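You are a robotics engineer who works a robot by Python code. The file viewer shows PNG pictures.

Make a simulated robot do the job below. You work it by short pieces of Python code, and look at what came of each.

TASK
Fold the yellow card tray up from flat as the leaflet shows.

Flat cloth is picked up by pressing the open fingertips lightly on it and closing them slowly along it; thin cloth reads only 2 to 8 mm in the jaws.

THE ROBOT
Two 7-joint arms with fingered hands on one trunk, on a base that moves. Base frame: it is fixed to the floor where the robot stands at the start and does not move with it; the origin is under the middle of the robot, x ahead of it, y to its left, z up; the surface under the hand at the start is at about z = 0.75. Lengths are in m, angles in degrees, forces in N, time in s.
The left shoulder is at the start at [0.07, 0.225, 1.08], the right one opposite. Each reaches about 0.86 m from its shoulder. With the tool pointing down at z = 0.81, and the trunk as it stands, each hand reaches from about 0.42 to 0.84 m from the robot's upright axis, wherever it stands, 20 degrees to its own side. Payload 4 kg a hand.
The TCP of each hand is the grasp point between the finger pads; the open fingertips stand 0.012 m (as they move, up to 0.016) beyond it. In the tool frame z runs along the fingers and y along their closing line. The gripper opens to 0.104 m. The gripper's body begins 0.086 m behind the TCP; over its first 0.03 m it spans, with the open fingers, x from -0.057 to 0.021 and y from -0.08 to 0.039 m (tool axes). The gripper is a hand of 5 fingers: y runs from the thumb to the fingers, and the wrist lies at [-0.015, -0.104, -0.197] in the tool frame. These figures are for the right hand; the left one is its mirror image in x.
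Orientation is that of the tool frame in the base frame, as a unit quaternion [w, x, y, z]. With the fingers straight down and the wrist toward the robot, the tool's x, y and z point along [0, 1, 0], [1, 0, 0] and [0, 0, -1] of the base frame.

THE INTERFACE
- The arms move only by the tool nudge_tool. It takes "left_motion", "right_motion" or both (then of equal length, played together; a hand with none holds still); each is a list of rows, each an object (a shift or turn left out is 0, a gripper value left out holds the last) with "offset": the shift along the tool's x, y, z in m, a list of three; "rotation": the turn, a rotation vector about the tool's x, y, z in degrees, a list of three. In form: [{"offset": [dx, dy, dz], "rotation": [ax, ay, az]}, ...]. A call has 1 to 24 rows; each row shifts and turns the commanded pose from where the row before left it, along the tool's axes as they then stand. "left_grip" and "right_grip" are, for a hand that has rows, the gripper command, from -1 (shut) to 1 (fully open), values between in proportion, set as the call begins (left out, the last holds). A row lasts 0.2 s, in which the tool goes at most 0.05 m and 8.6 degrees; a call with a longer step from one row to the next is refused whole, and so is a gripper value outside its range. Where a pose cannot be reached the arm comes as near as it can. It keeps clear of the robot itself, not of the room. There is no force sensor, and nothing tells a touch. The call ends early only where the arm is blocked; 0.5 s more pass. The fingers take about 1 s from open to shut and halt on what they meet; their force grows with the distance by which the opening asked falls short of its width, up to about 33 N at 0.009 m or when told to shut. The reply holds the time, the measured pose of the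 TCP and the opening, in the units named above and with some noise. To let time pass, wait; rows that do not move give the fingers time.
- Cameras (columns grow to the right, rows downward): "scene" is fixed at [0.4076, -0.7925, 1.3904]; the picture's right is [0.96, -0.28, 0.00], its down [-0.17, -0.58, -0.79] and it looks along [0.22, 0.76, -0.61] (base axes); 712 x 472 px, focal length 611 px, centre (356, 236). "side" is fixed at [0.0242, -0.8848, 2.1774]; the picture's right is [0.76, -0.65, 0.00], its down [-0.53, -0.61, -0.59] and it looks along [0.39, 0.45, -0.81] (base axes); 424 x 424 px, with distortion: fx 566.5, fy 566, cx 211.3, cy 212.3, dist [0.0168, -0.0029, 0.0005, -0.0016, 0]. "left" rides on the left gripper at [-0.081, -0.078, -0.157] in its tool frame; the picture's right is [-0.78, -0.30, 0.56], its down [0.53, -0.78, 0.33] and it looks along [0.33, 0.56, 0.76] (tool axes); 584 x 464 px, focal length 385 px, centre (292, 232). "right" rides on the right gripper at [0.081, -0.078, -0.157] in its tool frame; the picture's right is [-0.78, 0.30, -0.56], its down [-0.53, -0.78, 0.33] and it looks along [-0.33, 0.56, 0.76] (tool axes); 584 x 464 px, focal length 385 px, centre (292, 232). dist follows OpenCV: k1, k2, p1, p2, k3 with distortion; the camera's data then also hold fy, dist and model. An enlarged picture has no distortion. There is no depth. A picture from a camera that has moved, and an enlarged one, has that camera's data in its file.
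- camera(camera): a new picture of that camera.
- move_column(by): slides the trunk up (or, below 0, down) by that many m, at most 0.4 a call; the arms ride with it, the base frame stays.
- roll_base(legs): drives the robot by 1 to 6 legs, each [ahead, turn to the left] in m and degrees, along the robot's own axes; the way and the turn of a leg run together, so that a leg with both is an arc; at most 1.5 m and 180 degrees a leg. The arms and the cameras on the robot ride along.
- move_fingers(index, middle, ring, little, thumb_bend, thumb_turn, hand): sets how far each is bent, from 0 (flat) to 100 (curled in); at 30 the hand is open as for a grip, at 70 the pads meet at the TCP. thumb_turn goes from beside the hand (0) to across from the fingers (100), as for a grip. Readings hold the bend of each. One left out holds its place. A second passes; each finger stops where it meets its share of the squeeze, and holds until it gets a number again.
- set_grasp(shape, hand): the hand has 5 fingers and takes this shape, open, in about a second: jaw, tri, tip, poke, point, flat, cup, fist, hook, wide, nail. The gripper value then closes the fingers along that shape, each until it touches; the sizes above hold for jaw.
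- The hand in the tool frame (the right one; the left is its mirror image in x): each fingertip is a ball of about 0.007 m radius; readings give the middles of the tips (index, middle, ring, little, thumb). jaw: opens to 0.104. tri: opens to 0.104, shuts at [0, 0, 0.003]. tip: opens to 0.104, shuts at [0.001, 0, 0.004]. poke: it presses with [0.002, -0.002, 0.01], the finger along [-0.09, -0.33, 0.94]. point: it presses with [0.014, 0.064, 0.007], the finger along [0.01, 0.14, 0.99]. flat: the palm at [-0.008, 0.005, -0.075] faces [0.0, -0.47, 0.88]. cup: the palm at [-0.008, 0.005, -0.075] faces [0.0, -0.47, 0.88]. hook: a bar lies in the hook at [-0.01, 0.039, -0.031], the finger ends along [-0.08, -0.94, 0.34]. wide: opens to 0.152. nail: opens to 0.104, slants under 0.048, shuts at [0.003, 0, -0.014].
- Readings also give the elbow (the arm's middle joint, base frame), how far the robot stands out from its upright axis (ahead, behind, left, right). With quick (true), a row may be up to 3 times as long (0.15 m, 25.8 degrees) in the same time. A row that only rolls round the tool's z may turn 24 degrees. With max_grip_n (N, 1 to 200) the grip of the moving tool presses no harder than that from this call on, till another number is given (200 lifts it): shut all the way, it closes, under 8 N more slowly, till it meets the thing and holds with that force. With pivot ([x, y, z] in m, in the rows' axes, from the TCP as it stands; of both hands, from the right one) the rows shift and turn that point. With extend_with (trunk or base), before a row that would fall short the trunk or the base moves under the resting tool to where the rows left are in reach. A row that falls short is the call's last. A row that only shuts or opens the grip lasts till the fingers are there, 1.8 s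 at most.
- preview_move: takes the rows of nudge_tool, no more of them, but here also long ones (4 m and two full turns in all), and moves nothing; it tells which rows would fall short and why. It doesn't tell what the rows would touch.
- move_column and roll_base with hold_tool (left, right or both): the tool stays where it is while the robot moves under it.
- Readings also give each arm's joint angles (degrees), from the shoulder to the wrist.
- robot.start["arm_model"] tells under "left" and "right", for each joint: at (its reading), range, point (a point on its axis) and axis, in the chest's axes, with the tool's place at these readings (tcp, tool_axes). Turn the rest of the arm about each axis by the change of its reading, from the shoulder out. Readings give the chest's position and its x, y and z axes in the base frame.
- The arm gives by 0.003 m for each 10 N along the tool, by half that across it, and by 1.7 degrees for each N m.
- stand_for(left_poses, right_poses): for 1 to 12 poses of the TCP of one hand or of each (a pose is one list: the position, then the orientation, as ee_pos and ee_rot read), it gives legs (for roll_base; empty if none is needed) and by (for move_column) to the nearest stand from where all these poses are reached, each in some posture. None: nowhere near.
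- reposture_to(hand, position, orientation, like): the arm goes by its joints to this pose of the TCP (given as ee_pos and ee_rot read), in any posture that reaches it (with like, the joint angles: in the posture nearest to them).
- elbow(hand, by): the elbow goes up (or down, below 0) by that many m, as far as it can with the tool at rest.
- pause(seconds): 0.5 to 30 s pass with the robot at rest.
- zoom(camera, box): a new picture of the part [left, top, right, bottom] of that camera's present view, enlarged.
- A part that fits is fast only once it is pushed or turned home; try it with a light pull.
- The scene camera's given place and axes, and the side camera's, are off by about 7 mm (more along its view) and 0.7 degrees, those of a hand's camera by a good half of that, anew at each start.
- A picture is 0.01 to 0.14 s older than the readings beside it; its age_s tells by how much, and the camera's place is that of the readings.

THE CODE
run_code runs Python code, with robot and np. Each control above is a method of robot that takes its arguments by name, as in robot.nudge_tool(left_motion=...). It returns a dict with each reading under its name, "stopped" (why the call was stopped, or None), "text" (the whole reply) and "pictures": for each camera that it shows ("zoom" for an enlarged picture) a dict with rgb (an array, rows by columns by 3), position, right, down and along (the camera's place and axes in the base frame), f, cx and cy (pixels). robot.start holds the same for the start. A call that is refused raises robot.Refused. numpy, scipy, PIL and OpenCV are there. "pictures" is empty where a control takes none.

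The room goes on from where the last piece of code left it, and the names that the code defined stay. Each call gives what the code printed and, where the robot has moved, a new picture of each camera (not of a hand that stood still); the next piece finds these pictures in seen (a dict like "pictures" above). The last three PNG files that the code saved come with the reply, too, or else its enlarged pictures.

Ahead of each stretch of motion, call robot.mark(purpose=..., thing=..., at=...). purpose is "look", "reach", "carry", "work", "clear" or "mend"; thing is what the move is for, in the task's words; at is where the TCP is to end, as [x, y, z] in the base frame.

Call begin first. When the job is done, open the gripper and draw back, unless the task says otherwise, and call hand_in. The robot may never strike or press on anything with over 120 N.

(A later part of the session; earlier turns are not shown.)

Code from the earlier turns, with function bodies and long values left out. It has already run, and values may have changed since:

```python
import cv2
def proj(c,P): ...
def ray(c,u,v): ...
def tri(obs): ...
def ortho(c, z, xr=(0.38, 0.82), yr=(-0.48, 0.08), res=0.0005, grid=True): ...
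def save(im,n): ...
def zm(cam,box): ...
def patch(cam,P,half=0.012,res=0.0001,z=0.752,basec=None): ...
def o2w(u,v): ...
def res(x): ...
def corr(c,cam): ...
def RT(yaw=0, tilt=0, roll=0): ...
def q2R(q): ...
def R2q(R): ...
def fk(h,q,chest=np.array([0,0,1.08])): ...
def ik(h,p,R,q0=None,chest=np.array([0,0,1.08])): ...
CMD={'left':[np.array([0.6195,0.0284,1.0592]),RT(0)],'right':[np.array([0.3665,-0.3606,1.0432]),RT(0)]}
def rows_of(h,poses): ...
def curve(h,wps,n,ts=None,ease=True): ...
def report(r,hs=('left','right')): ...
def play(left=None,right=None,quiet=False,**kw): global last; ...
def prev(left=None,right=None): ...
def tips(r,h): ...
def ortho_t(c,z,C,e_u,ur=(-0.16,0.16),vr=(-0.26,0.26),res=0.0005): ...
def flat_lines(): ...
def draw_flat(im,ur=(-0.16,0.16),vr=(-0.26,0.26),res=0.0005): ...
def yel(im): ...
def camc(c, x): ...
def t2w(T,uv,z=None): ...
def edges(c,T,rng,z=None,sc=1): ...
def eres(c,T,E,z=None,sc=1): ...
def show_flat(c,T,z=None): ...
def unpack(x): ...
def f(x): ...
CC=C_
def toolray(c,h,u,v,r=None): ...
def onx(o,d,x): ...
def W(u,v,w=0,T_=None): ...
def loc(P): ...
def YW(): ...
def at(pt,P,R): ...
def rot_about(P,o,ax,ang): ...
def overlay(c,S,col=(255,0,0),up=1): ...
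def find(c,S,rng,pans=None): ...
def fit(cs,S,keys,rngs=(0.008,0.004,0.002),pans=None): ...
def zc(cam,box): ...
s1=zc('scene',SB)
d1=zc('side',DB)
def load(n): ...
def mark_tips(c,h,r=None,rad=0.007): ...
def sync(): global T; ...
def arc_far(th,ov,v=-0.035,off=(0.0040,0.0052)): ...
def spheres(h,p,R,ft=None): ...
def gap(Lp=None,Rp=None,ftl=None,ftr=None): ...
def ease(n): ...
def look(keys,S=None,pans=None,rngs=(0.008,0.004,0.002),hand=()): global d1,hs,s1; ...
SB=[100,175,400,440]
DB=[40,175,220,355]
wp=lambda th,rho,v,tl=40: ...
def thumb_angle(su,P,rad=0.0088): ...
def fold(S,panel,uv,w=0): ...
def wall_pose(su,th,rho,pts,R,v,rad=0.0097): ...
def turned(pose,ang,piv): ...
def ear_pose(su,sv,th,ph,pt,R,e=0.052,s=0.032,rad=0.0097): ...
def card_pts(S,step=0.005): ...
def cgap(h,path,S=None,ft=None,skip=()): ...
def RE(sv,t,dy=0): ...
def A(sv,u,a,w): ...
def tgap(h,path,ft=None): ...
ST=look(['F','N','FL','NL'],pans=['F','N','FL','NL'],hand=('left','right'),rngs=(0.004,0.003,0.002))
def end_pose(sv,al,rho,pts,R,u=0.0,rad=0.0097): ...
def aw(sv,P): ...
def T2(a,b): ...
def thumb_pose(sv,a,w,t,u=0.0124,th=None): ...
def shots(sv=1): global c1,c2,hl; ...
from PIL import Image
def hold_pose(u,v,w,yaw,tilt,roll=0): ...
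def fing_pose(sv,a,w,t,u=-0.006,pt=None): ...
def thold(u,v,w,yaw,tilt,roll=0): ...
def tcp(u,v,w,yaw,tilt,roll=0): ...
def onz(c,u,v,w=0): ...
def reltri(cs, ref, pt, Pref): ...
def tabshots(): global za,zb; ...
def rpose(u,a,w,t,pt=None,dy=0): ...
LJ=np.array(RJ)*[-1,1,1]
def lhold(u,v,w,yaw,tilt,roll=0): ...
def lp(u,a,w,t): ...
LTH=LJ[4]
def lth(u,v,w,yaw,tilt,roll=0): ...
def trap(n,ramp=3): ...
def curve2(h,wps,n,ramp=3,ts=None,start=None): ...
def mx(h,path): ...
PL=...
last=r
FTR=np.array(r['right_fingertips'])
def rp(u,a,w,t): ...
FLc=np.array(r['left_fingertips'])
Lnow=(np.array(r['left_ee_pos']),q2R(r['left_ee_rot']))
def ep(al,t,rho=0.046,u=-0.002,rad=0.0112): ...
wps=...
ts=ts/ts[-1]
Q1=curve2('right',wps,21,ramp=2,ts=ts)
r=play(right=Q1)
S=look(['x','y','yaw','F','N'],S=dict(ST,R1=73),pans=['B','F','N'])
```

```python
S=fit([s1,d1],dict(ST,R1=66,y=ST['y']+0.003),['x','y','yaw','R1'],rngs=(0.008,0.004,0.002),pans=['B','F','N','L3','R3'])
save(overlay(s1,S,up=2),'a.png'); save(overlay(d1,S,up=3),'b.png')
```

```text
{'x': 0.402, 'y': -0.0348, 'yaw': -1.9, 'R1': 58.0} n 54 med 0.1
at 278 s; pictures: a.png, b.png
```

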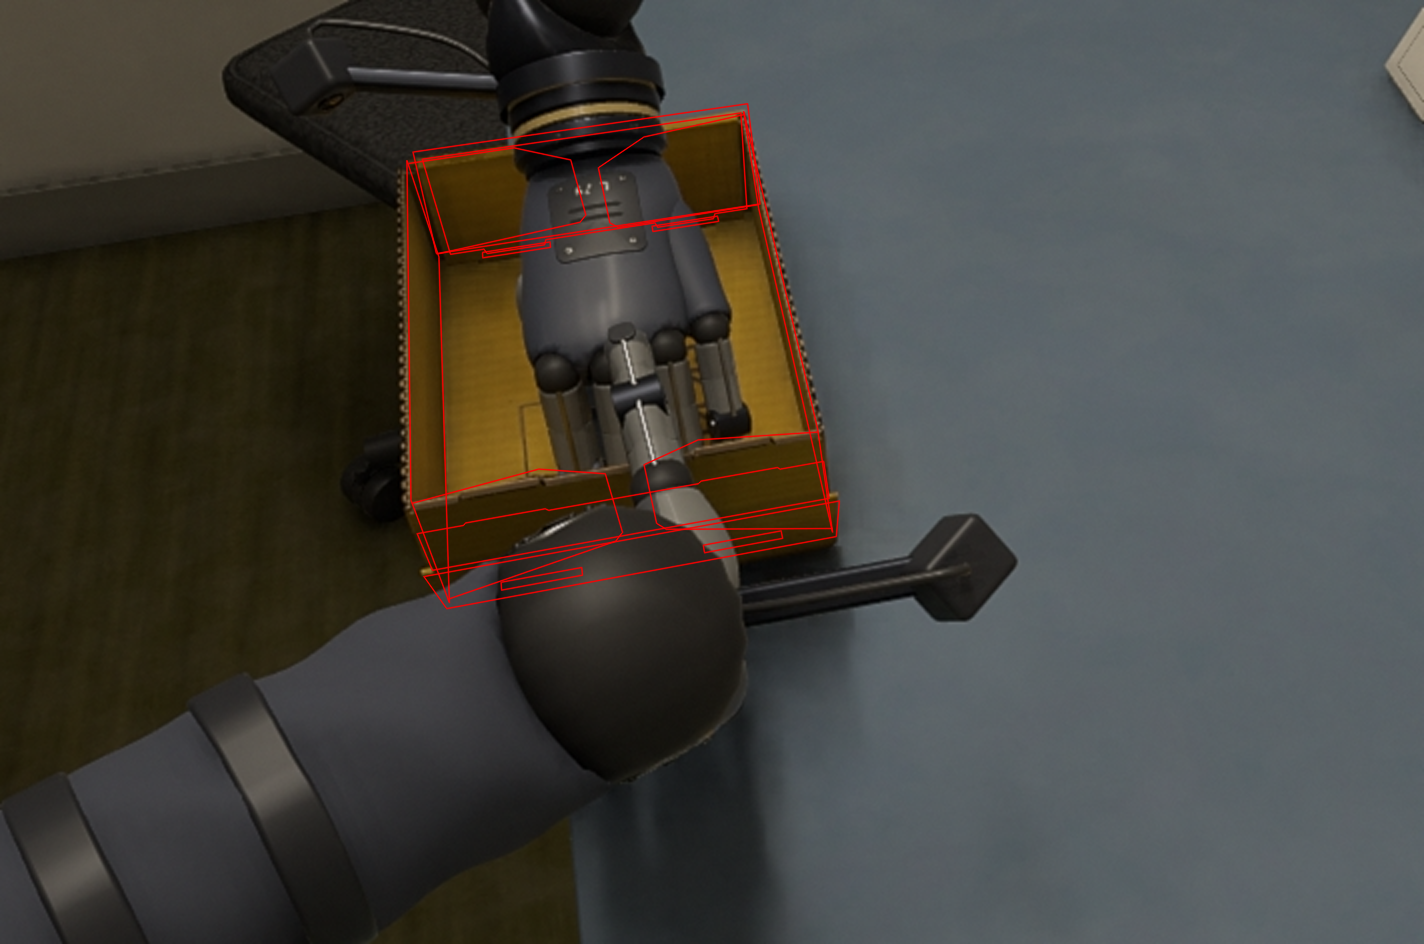

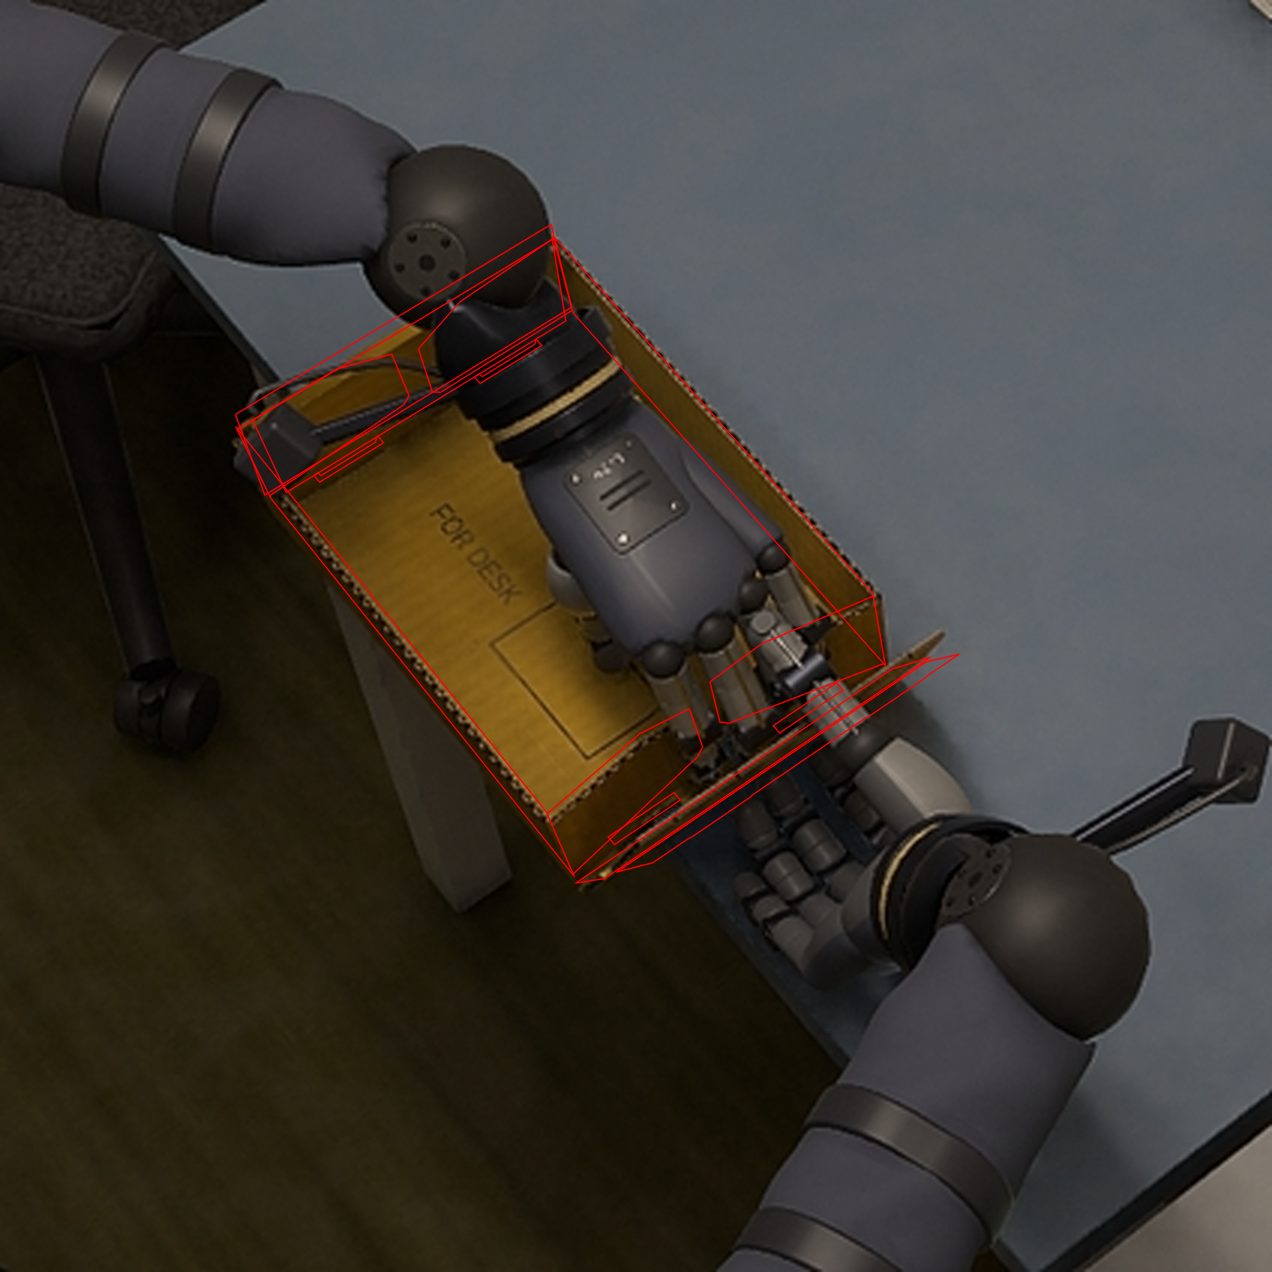

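```python
def rect(c,pose,u0,u1,v0,v1,res=0.0005):
    U,V=np.meshgrid(np.arange(u0,u1,res),np.arange(v0,v1,res));S_=dict(ST,x=pose[0],y=pose[1],yaw=pose[2])
    P=fold(S_,'B',np.c_[U.ravel(),V.ravel()]);q=proj(c,P).astype(np.float32)
    g=cv2.cvtColor(c['rgb'],cv2.COLOR_RGB2GRAY).astype(np.float32)
    im=cv2.remap(g,q[:,0].reshape(U.shape),q[:,1].reshape(U.shape),cv2.INTER_CUBIC)
    im=np.log(im+5); return im-cv2.GaussianBlur(im,(0,0),8)
ref=dict(d1,rgb=np.array(Image.open('pics/663_zoom.png').convert('RGB')))
BOX=(-0.045,-0.017,-0.005,0.062)
TM=rect(ref,(0.4028,-0.0436,-1.2),*BOX)
def floorfit(c,S,rng=0.012):
    best=None
    for dy in np.arange(-1.5,1.51,0.25):
        im=rect(c,(S['x'],S['y'],S['yaw']+dy),BOX[0]-rng,BOX[1]+rng,BOX[2]-rng,BOX[3]+rng)
        m=cv2.matchTemplate(im,TM,cv2.TM_CCOEFF_NORMED);j,i=np.unravel_index(m.argmax(),m.shape)
        if best is None or m.max()>best[0]: best=(m.max(),dy,i*0.0005-rng,j*0.0005-rng)
    _,dy,du,dv=best;t=np.radians(S['yaw']+dy)
    o=dict(S,x=S['x']+du*np.cos(t)-dv*np.sin(t),y=S['y']+du*np.sin(t)+dv*np.cos(t),yaw=S['yaw']+dy)
    print('ncc',round(float(best[0]),2),{k:round(float(o[k]),4) for k in('x','y','yaw')});return o
S=floorfit(d1,ST)
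S=fit([s1,d1],dict(S,R1=66),['R1'],rngs=(0.01,0.005,0.002),pans=['R3'])
save(overlay(s1,S,up=2),'a.png')
```

```text
ncc 0.26 {'x': 0.3913, 'y': -0.0475, 'yaw': -0.0928}
{'R1': 67.3} n 3 med 0.19
at 278 s; pictures: a.png
```

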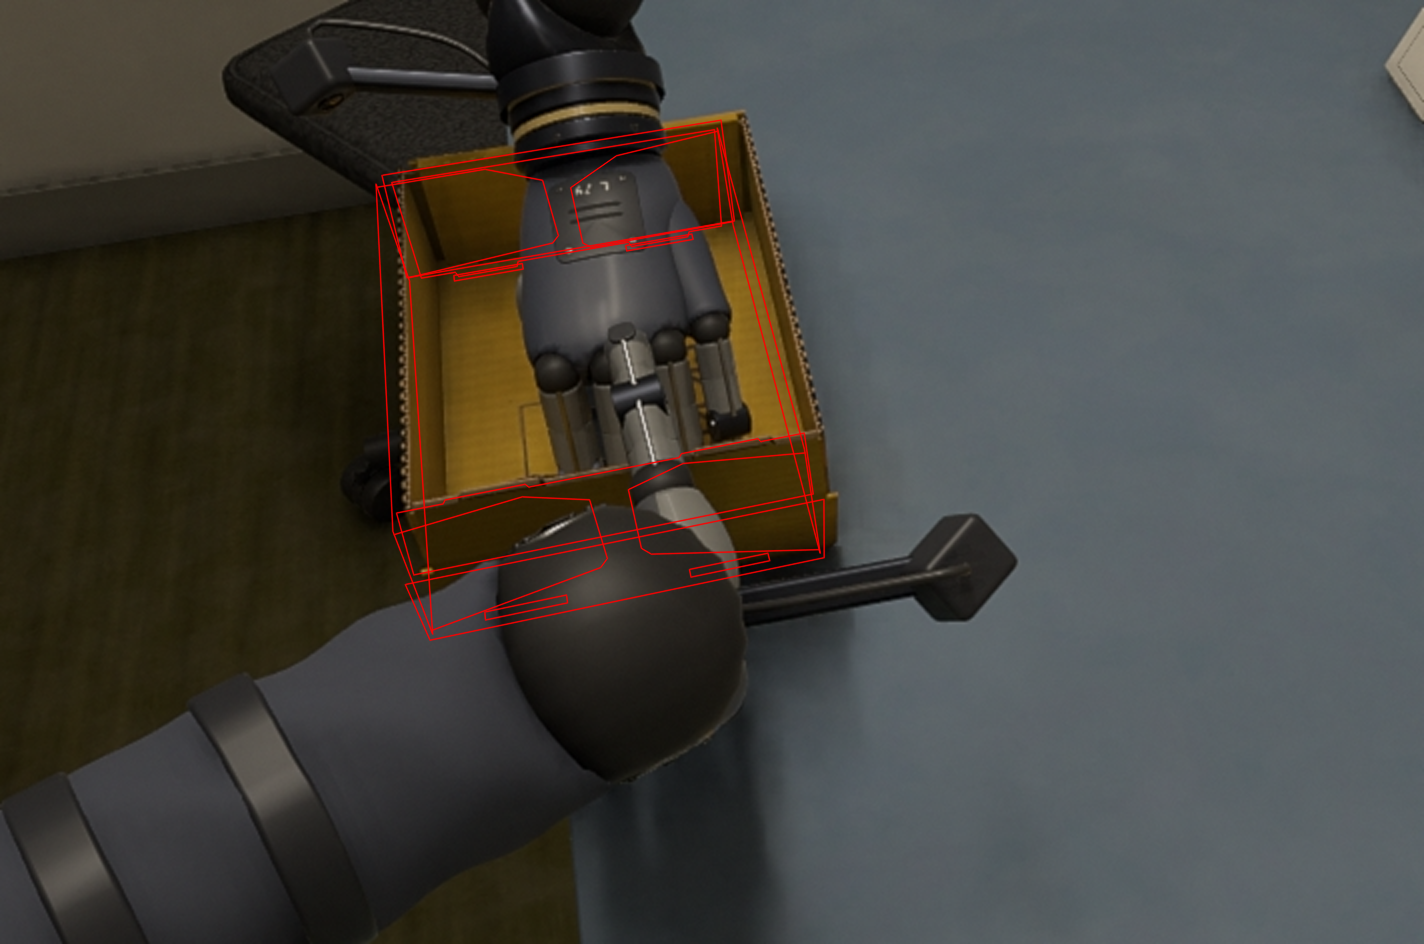

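```python
ref=dict(d1,rgb=np.array(Image.open('pics/445_zoom.png').convert('RGB')))
BOX=(-0.052,-0.022,-0.03,0.068)
TM=rect(ref,(0.4025,-0.0436,-0.7),*BOX)
S=floorfit(d1,ST)
v=np.hstack([TM,rect(d1,(S['x'],S['y'],S['yaw']),*BOX)]); save(cv2.resize(np.clip(128+v*400,0,255).astype(np.uint8),None,fx=3,fy=3),'b.png')
S=dict(S,R1=68); save(overlay(s1,S,up=2),'a.png')
```

```text
ncc 0.95 {'x': 0.3999, 'y': -0.0385, 'yaw': -1.3428}
at 278 s; pictures: b.png, a.png
```

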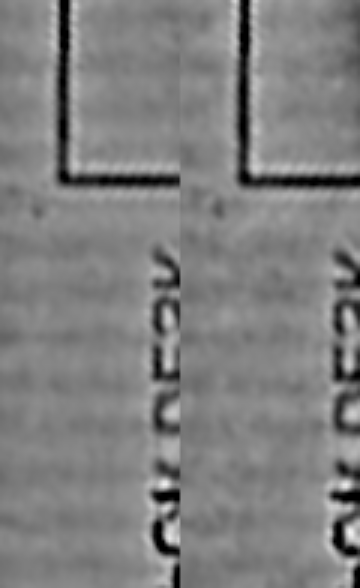

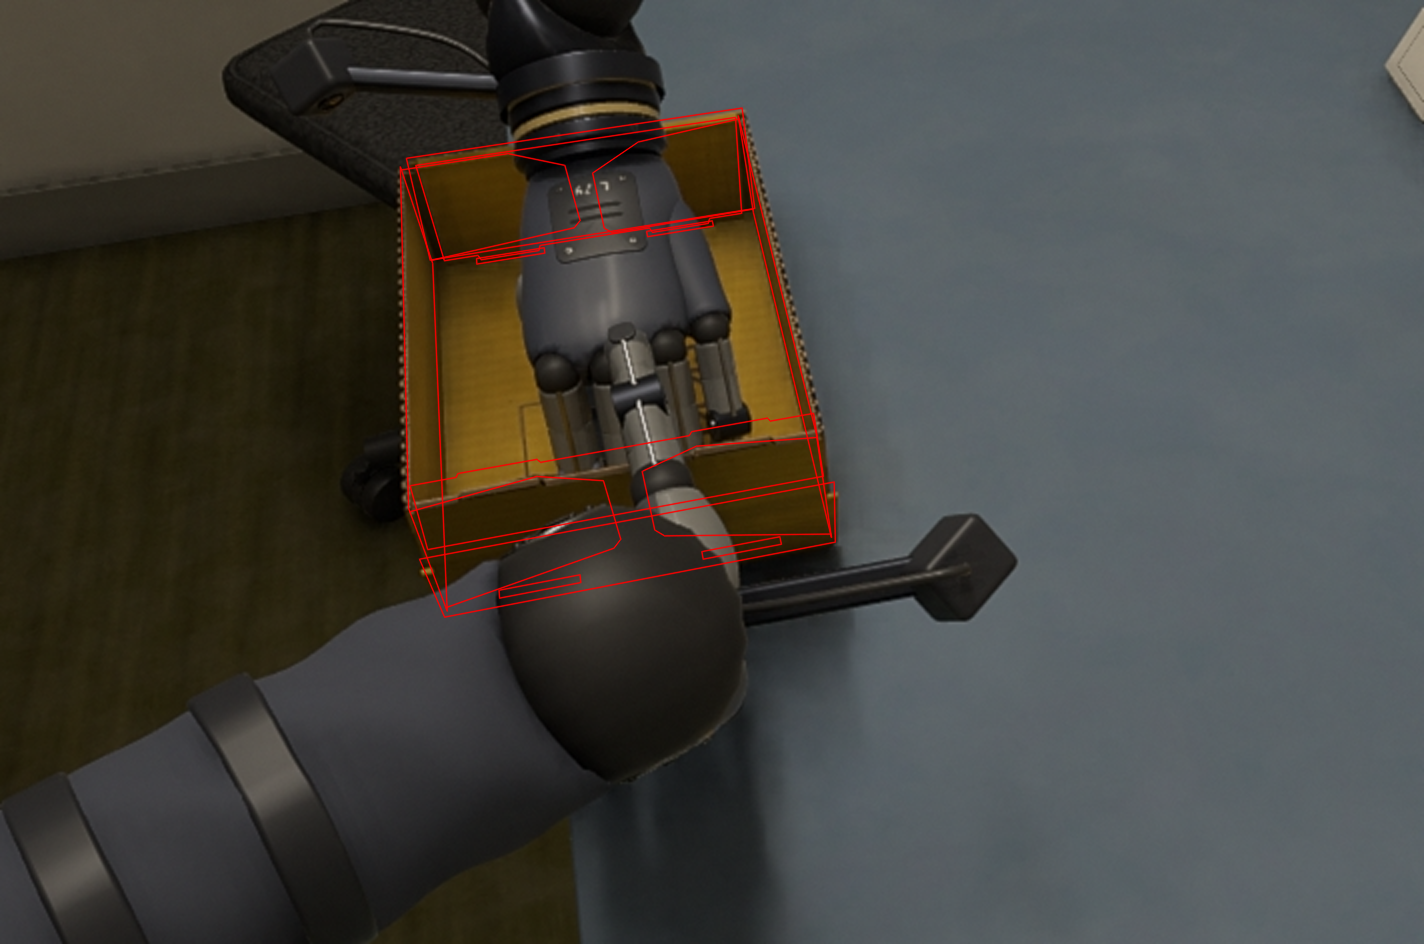

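```python
ST.update(S); ST.update(R1=63); sync()
print(loc(CMD['left'][0]+CMD['left'][1]@LTH), loc(tips(last,'left')))
FLc=np.array(last['left_fingertips'])
PLa=curve2('left',[lth(-11,-41,-0.5,-90,28)],4,ramp=1.5)
PRa=[tuple(CMD['right'])]+curve2('right',[ep(82,87)],4,ramp=1.5)
PRa+=curve2('right',[ep(62,80,0.05),ep(40,74,0.062)],5,ramp=1.5,start=PRa[-1])
for p,R in PLa: print(loc(p+FLc@R.T)[[0,2,4]].tolist())
print(gap(PLa,PRa,FLc,FTR)); print([cgap('left',[PLa[-1]],dict(ST,R1=a_),FLc,skip=('FR','NR')) for a_ in(75,82,86)]); print(tgap('right',PRa,FTR)); print(cgap('right',PRa[-1:],dict(ST,R1=43),FTR))
HLD=tcp(-7,30,9,-90,0)
FTR2=FTR.copy(); FTR2[:3,1]=0.011; FTR2[4]=[0,-0.012,0.004]
Rt=[rpose(-2,11,40,25,pt=FTR[1]),rpose(-2,11,40,10,pt=FTR[1]),rpose(-2,11,30,-3,pt=FTR[1]),rpose(-2,10,22,-4,pt=FTR2[1])]
FTR3=FTR.copy(); FTR3[4]=[0,-0.03,0.004]
print(gap([HLD],Rt,LJ,FTR3),cgap('left',[HLD],ST,LJ)); prev(left=PLa+[PLa[-1]]*(len(PRa)-len(PLa)),right=PRa)
```

```text
[[-11.  -44.1  -0.5]] [[ -15.3 -114.5   21.5]
 [   0.9 -113.8   22.3]
 [  18.3 -117.    26.9]
 [  33.3 -116.2   40.1]
 [ -10.3  -39.8    8.1]]
[[-16.8, -114.0, 17.1], [16.8, -116.5, 22.6], [-11.1, -40.0, 0.1]]
[[-16.7, -111.1, 22.7], [16.9, -113.1, 28.4], [-11.1, -38.7, -0.3]]
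[[-16.6, -108.2, 28.3], [17.0, -109.6, 34.1], [-11.1, -37.9, -0.5]]
[[-16.5, -106.6, 31.1], [17.1, -107.8, 37.0], [-11.1, -37.6, -0.5]]
[ 9 14 15 14 12 15 23 31 40 41]
['12R1', '8R1', '2R3']
[9, 9, 9, 9, 9, 10, 11, 12, 12, 11]
5R1
[36 27 13 23] 12L3
every row is in reach
left fingertips at the last pose, as now bent (base frame): [[0.382, -0.144, 0.783], [0.398, -0.146, 0.785], [0.416, -0.146, 0.789], [0.431, -0.142, 0.801], [0.388, -0.077, 0.751]]
right fingertips at the last pose, as now bent (base frame): [[0.412, -0.21, 0.783], [0.395, -0.21, 0.782], [0.378, -0.213, 0.783], [0.364, -0.232, 0.769], [0.405, -0.19, 0.882]]
at 278 s; pictures: scene, side
```

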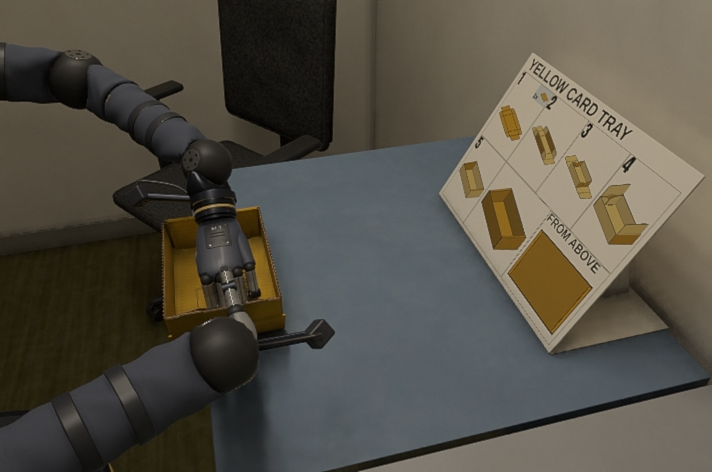

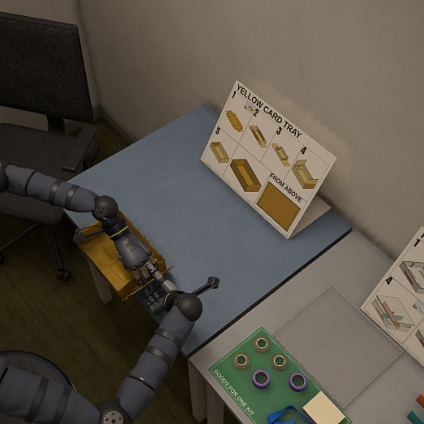

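```python
PLa=curve2('left',[lth(-11,-42,-0.5,-90,28)],4,ramp=1.5)
PRa=[tuple(CMD['right'])]+curve2('right',[ep(80,86)],4,ramp=1.5)
PRa+=[PRa[-1]]
PRa+=curve2('right',[ep(62,80,0.05),ep(39,74,0.063)],5,ramp=1.5,start=PRa[-1])
robot.mark(purpose='work',thing='right end wall of the yellow card tray',at=[float(x) for x in PRa[5][0]])
r=play(left=PLa,right=PRa)
print(aw(-1,tips(r,'right'))); print(loc(tips(r,'left')))
s1=zc('scene',SB); d1=zc('side',DB); S=floorfit(d1,ST)
S=fit([s1,d1],dict(S,R1=43),['R1','R2'],rngs=(0.015,0.008,0.003),pans=['R3'])
save(overlay(s1,S),'a.png'); save(overlay(d1,S,up=2),'b.png')
```

```text
t 281.3 stopped None
left [ 0.3882 -0.1306  0.7894] err mm [1.1 1.1 8.4] deg [ 0.9 -0.6  0.4] bend [65.0, 63.0, 63.0, 62.0, 35.0, 98.0] q [65.6, 14.0, -79.8, 68.5, 122.3, -41.5, -66.9]
right [ 0.4049 -0.2053  0.809 ] err mm [-0.2  2.7 -1.1] deg [-0.1 -0.   0. ] bend [54.0, 54.0, 54.0, 40.0, 8.0, 98.0] q [52.2, 50.9, -52.7, 81.6, 100.8, -77.8, 111.2]
[[ 14.4  53.   29.7]
 [ -1.9  52.9  28.7]
 [-19.5  57.1  29.5]
 [-32.8  76.6  14.3]
 [  6.9  33.2 127.8]]
[[ -15.4 -106.6   39.2]
 [   1.9 -107.9   41. ]
 [  18.6 -107.7   45. ]
 [  31.  -104.3   56.2]
 [ -10.5  -39.1    8.3]]
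ncc 0.95 {'x': 0.3999, 'y': -0.0385, 'yaw': -1.3428}
{'R1': 37.4, 'R2': 3.1} n 30 med 0.19
at 281 s; pictures: scene, right, left, side, a.png, b.png
```

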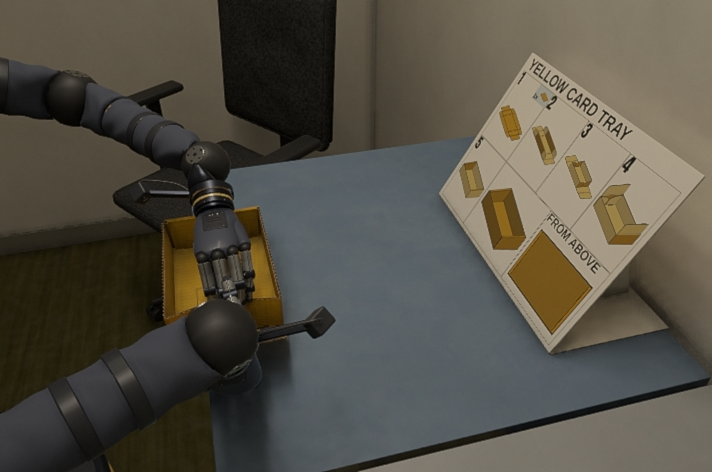

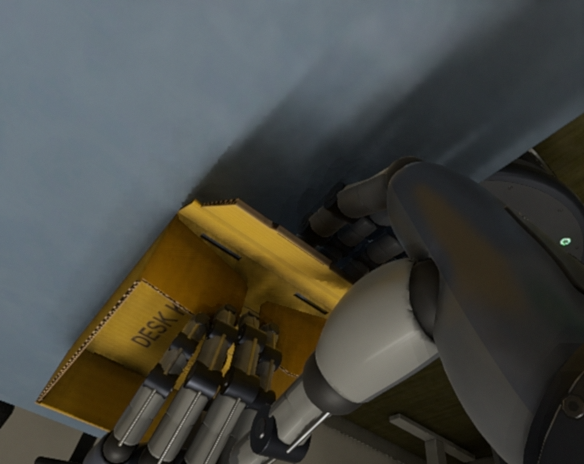

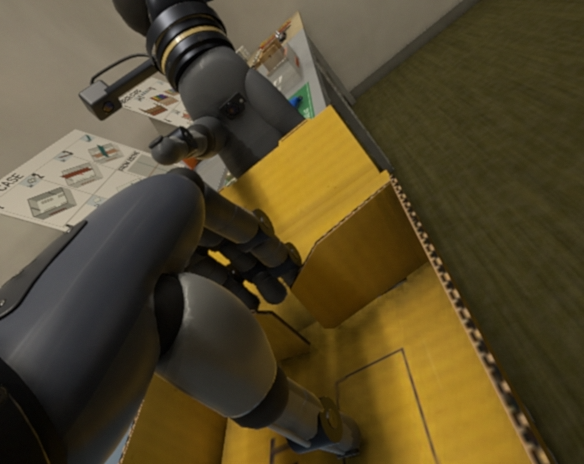

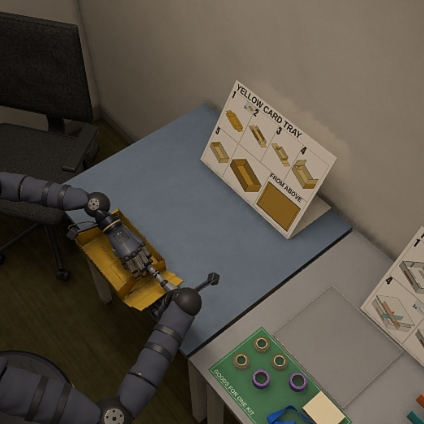

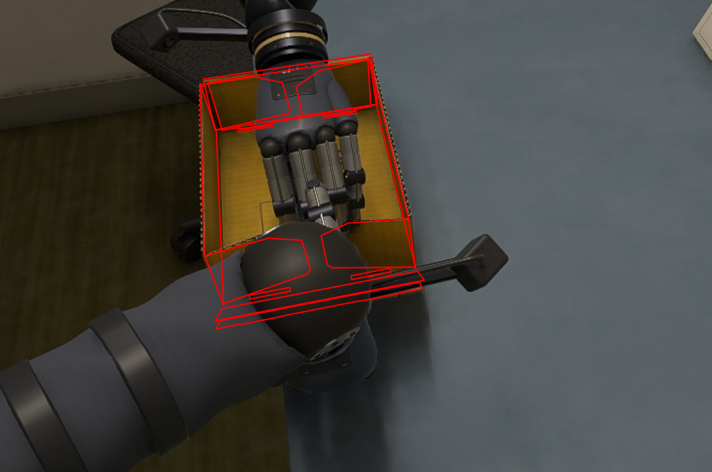

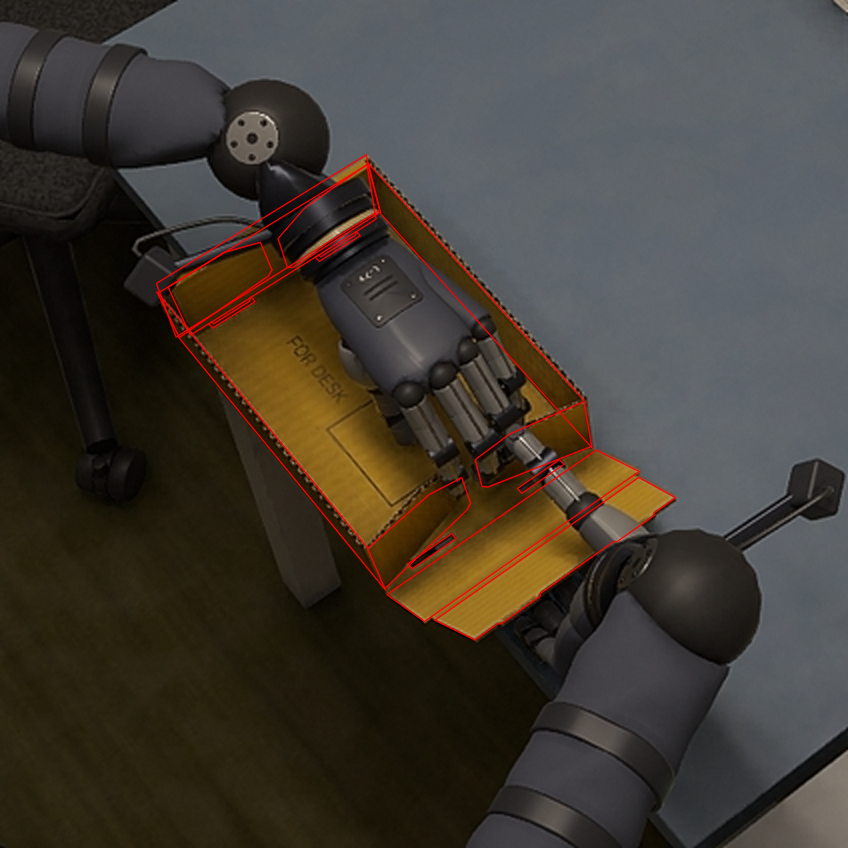

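```python
ST.update(S); sync(); ST.update(FR=88,NR=82)
wps=[lth(-10,-38,20,-90,28),lth(-9,15,34,-90,21),tcp(-7,26,30,-90,5),tcp(-7,34,13,-90,0)]
PL=[tuple(CMD['left'])]*2+curve2('left',wps,10,ramp=2,ts=[0.14,0.45,0.82,1.0])+[tcp(-7,34,6.5,-90,0),tcp(-7,34,2,-90,0)]
print(cgap('left',PL,ST,LJ),gap(PL,None,LJ,FTR),mx('left',PL))
robot.mark(purpose='reach',thing='floor of the yellow card tray',at=[float(x) for x in PL[-1][0]])
r=play(left=PL,left_grip=1)
print(loc(tips(r,'left')))
s1=zc('scene',SB); d1=zc('side',DB); S=floorfit(d1,ST)
S=fit([s1,d1],S,['R1','R2'],rngs=(0.008,0.003),pans=['R3'])
save(overlay(d1,S,up=2),'b.png')
```

```text
11NR 11NR 16NR 21NR 17NR 21FR 31FR 39F 26L3 14L3 9L3 8L3 8L3 7L3 [ 20  20  27  25  33  50  69  90 107 115 120 122 124 126] (5.1, 26)
t 284.5 stopped None
left [ 0.395 -0.005  0.762] err mm [ 1.3 -0.7  8. ] deg [-1.6 -0.3 -0. ] bend [30.0, 31.0, 30.0, 30.0, 35.0, 97.0] q [78.1, 22.7, -94.1, 75.0, 111.0, -50.6, -51.5]
right [ 0.4051 -0.2053  0.8087] err mm [ 0.   2.7 -1.4] deg [-0.1 -0.   0. ] bend [54.0, 54.0, 54.0, 40.0, 7.0, 98.0] q [52.1, 50.9, -52.7, 81.6, 100.7, -77.7, 111.1]
[[-11.4 -26.1   9.1]
 [  3.7 -25.3   8.5]
 [ 21.8 -26.5  12.3]
 [ 37.  -23.2  31.3]
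 [ -5.5  94.    7. ]]
ncc 0.92 {'x': 0.4005, 'y': -0.034, 'yaw': -1.0928}
{'R1': 34.4, 'R2': 2.8} n 38 med 0.15
at 284 s; pictures: scene, left, side, b.png
```

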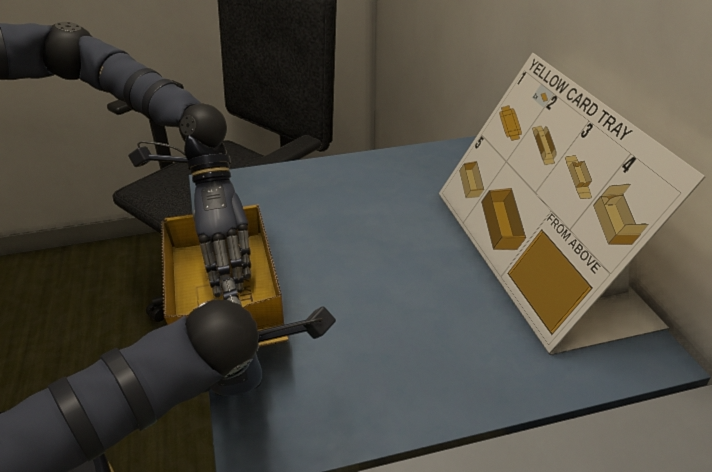

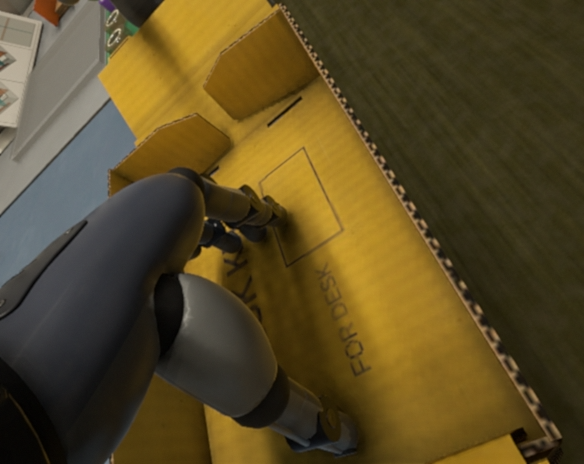

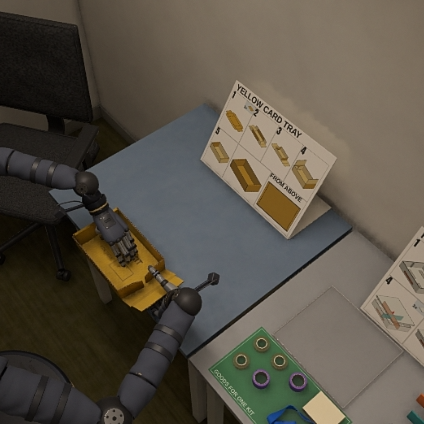

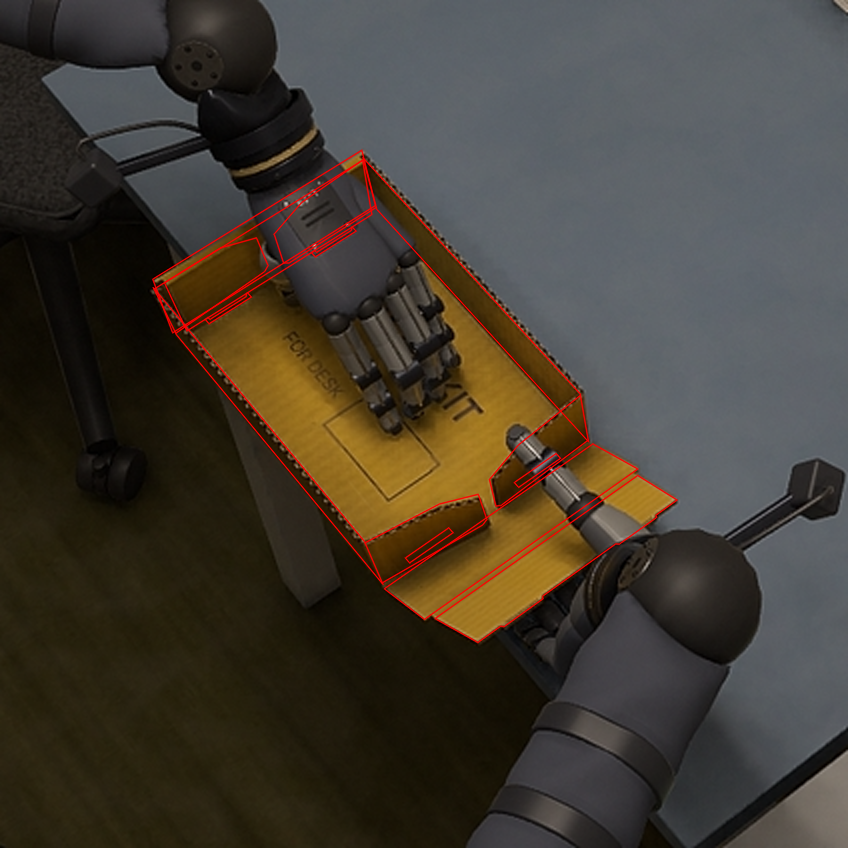

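```python
ST.update(S); sync()
PRb=curve2('right',[ep(50,76,0.051),ep(62,80),ep(76,86),ep(88,89)],9,ramp=2,ts=[0.35,0.55,0.78,1.0])
for p,R in PRb: print(aw(-1,p+R@FTR[1]),end=' ')
print(tgap('right',PRb,FTR),gap(None,PRb,LJ,FTR))
robot.mark(purpose='work',thing='right end wall of the yellow card tray',at=[float(x) for x in PRb[-1][0]])
r=play(right=PRb)
print(aw(-1,tips(r,'right')))
s1=zc('scene',SB); d1=zc('side',DB); S=floorfit(d1,ST)
S=fit([s1,d1],dict(S,R1=88,R2=0),['R1','F','N'],rngs=(0.008,0.003),pans=['R3','F','N'])
hl=camc(robot.camera(camera='left')['pictures']['left'],CC['left']); save(cv2.resize(hl['rgb'],None,fx=2,fy=2,interpolation=cv2.INTER_CUBIC),'a.png')
save(np.clip(zc('scene',[155,200,275,280])['rgb'].astype(float)*1.5,0,255).astype(np.uint8),'b.png')
```

```text
[[-3.  56.3 30.2]] [[-2.4 50.1 30.4]] [[-2.1 43.2 30.9]] [[-2.  36.6 32.2]] [[-2.  30.5 35.3]] [[-2.  25.2 39.6]] [[-2.  19.9 43.1]] [[-2.  15.4 45.2]] [[-2.  13.  45.9]] [10, 10, 10, 8, 8, 8, 8, 9, 9] [123 119 115 110 104  98  93  88  86]
t 286.8 stopped None
left [ 0.3936 -0.0049  0.7627] err mm [-0.1 -0.6  8.7] deg [-1.3 -0.3 -0.1] bend [30.0, 29.0, 30.0, 30.0, 36.0, 97.0] q [78.2, 22.6, -94.2, 75.0, 111.0, -50.8, -51.5]
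right [ 0.4071 -0.1693  0.8271] err mm [ 0.1 -0.5  1.3] deg [-0.1 -0.1  0.2] bend [54.0, 56.0, 54.0, 40.0, 7.0, 98.0] q [46.9, 47.2, -47.3, 78.7, 110.7, -74.3, 105.2]
[[ 15.7  13.8  46.8]
 [ -2.1  13.9  49.1]
 [-19.2  18.3  46.3]
 [-32.4  33.3  26.5]
 [  6.8  19.8 148.6]]
ncc 0.92 {'x': 0.4005, 'y': -0.034, 'yaw': -1.0928}
{'R1': 87.2, 'F': 89.8, 'N': 87.0} n 115 med 0.31
at 288 s; pictures: scene, right, side, a.png, b.png
```

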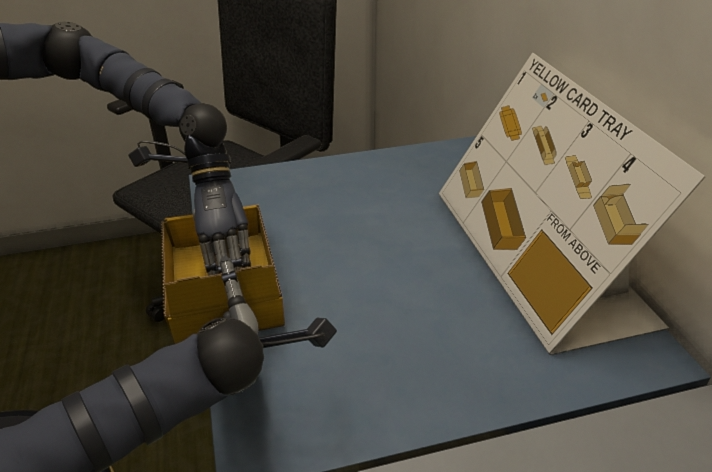

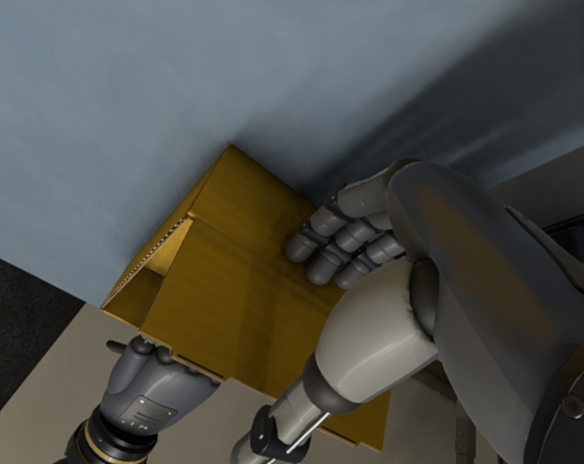

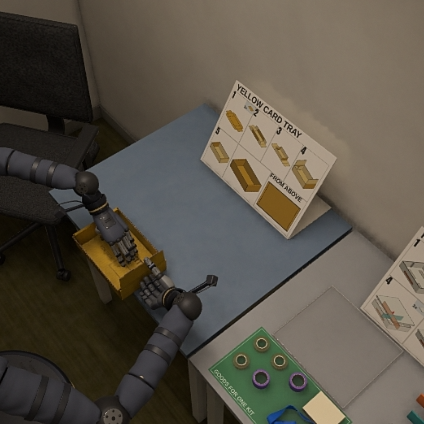

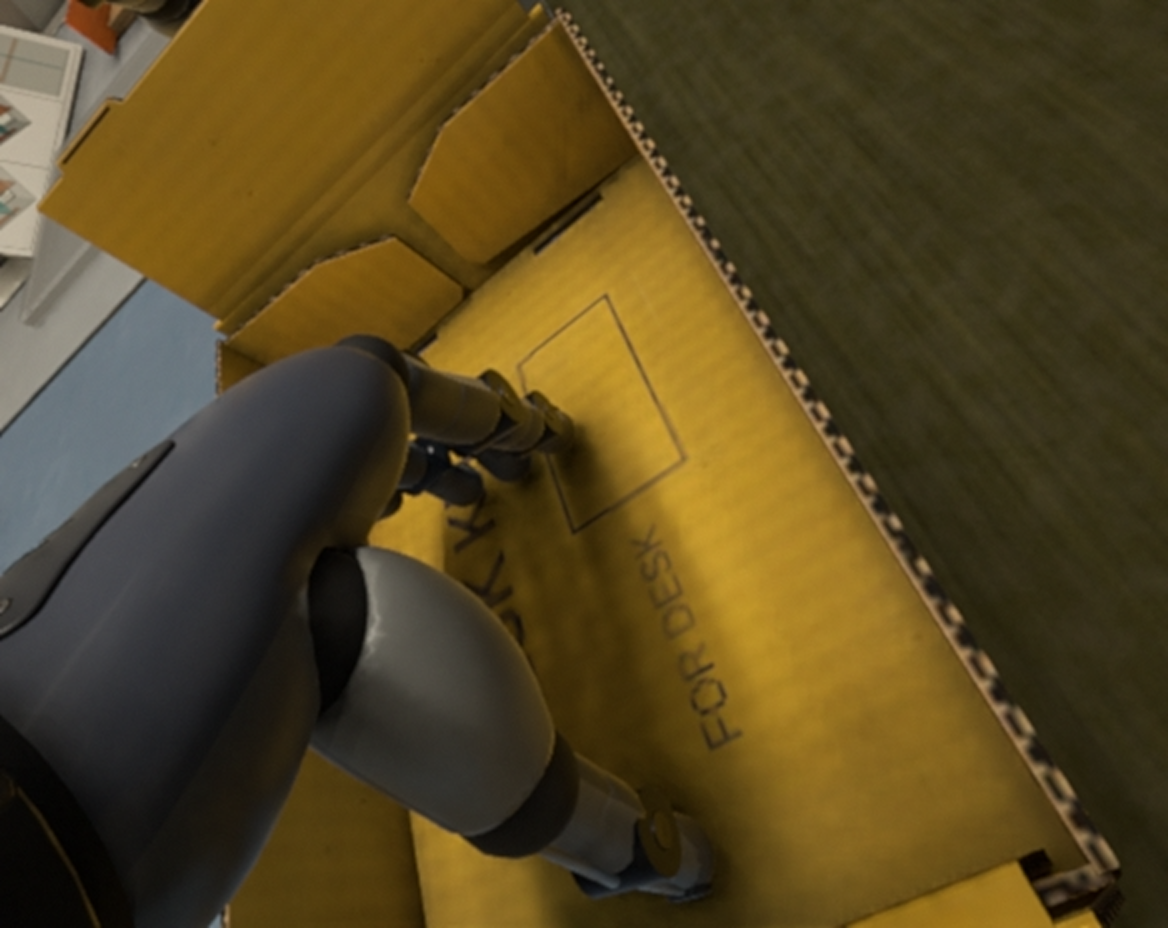

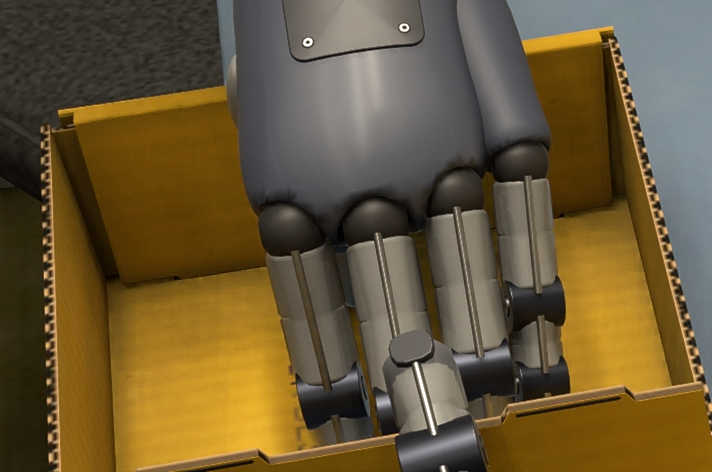

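```python
ST.update(S); ST.update(FR=90,NR=90)
def fr(a,w,t,u=-2,pt=None): return at(FTR[1] if pt is None else pt,A(-1,u/1000,a/1000,w/1000),RE(-1,t))
robot.mark(purpose='work',thing='right inner wall of the yellow card tray',at=[float(x) for x in fr(12.5,37,-2)[0]])
r=play(right=[fr(11.5,46,92)],quiet=True)
PRc=[tuple(CMD['right'])]*2+curve2('right',[fr(11.5,46,60),fr(12,43,30),fr(12.5,37,-2)],14,ramp=2)
FTR3=FTR.copy(); FTR3[4]=[0,-0.03,0.004]
for p,R in PRc[2:]: print(aw(-1,p+R@FTR3[4]),end=' ')
print(mx('right',PRc),gap(None,PRc,LJ,FTR3)); prev(right=PRc)
```

```text
[[  9.1  10.4 103.5]] [[  9.1   4.1 102.8]] [[  9.1  -3.4 101.2]] [[  9.1 -10.5  99. ]] [[  9.1 -17.2  96.2]] [[  9.1 -23.4  92. ]] [[  9.1 -29.2  86.2]] [[  9.1 -34.2  79.2]] [[  9.1 -38.1  71.8]] [[  9.1 -41.   64.1]] [[  9.1 -43.3  55.6]] [[  9.1 -44.8  46.5]] [[  9.1 -45.3  38.9]] [[  9.1 -45.3  35.1]] (7.6, 5) [84 84 84 82 75 68 61 54 47 41 37 34 31 26 22 19]
every row is in reach
right fingertips at the last pose, as now bent (base frame): [[0.414, -0.162, 0.789], [0.395, -0.166, 0.789], [0.38, -0.164, 0.793], [0.366, -0.182, 0.809], [0.408, -0.062, 0.795]]
at 289 s; pictures: scene, right, side
```

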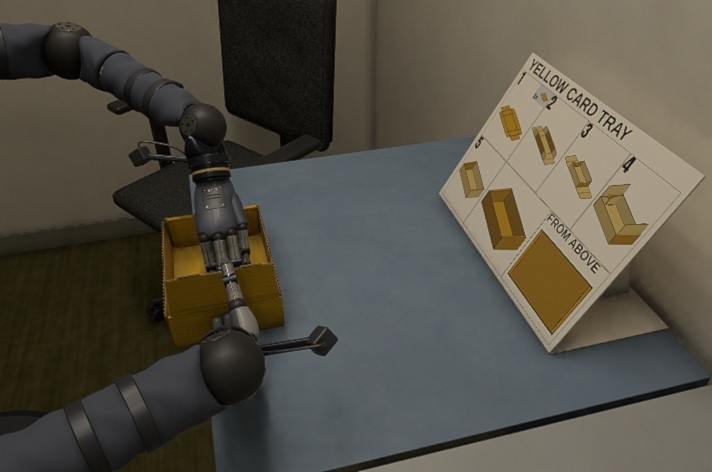

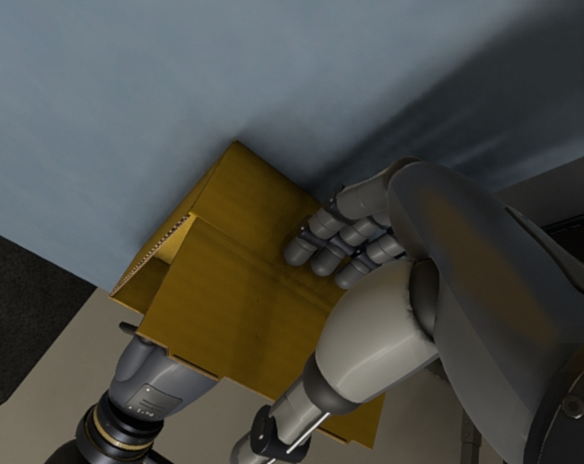

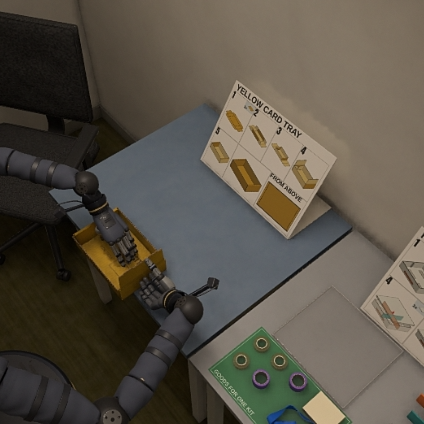

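```python
PRc=[tuple(CMD['right'])]*2+curve2('right',[fr(11.5,46,60),fr(12,43,30),fr(12.5,38,3)],14,ramp=2)
r=play(right=PRc,right_grip=-0.2,max_grip_n=200)
print(aw(-1,tips(r,'right')))
s1=zc('scene',SB); d1=zc('side',DB); S=floorfit(d1,ST)
hl=camc(robot.camera(camera='left')['pictures']['left'],CC['left']); save(cv2.resize(hl['rgb'],None,fx=2,fy=2,interpolation=cv2.INTER_CUBIC),'a.png')
save(s1['rgb'],'b.png')
```

```text
t 295.5 stopped None
left [ 0.395  -0.006   0.7629] err mm [ 1.3 -1.7  8.9] deg [-1.4 -0.4 -0.1] bend [30.0, 30.0, 30.0, 30.0, 37.0, 97.0] q [79.1, 22.4, -95.9, 74.8, 112.5, -49.6, -52.0]
right [ 0.4086 -0.1346  0.7982] err mm [1.  2.5 2.7] deg [-0.3 -0.4 -0.1] bend [54.0, 54.0, 54.0, 54.0, 54.0, 100.0] q [85.0, 16.7, -97.8, 77.2, 71.0, -110.0, 151.1]
[[ 16.   10.1  39.9]
 [ -0.3  10.5  41.1]
 [-18.4  11.2  45.1]
 [-32.8  12.7  56.3]
 [  9.5 -45.   44.2]]
ncc 0.18 {'x': 0.3885, 'y': -0.0341, 'yaw': 0.4072}
at 296 s; pictures: scene, right, side, a.png, b.png
```

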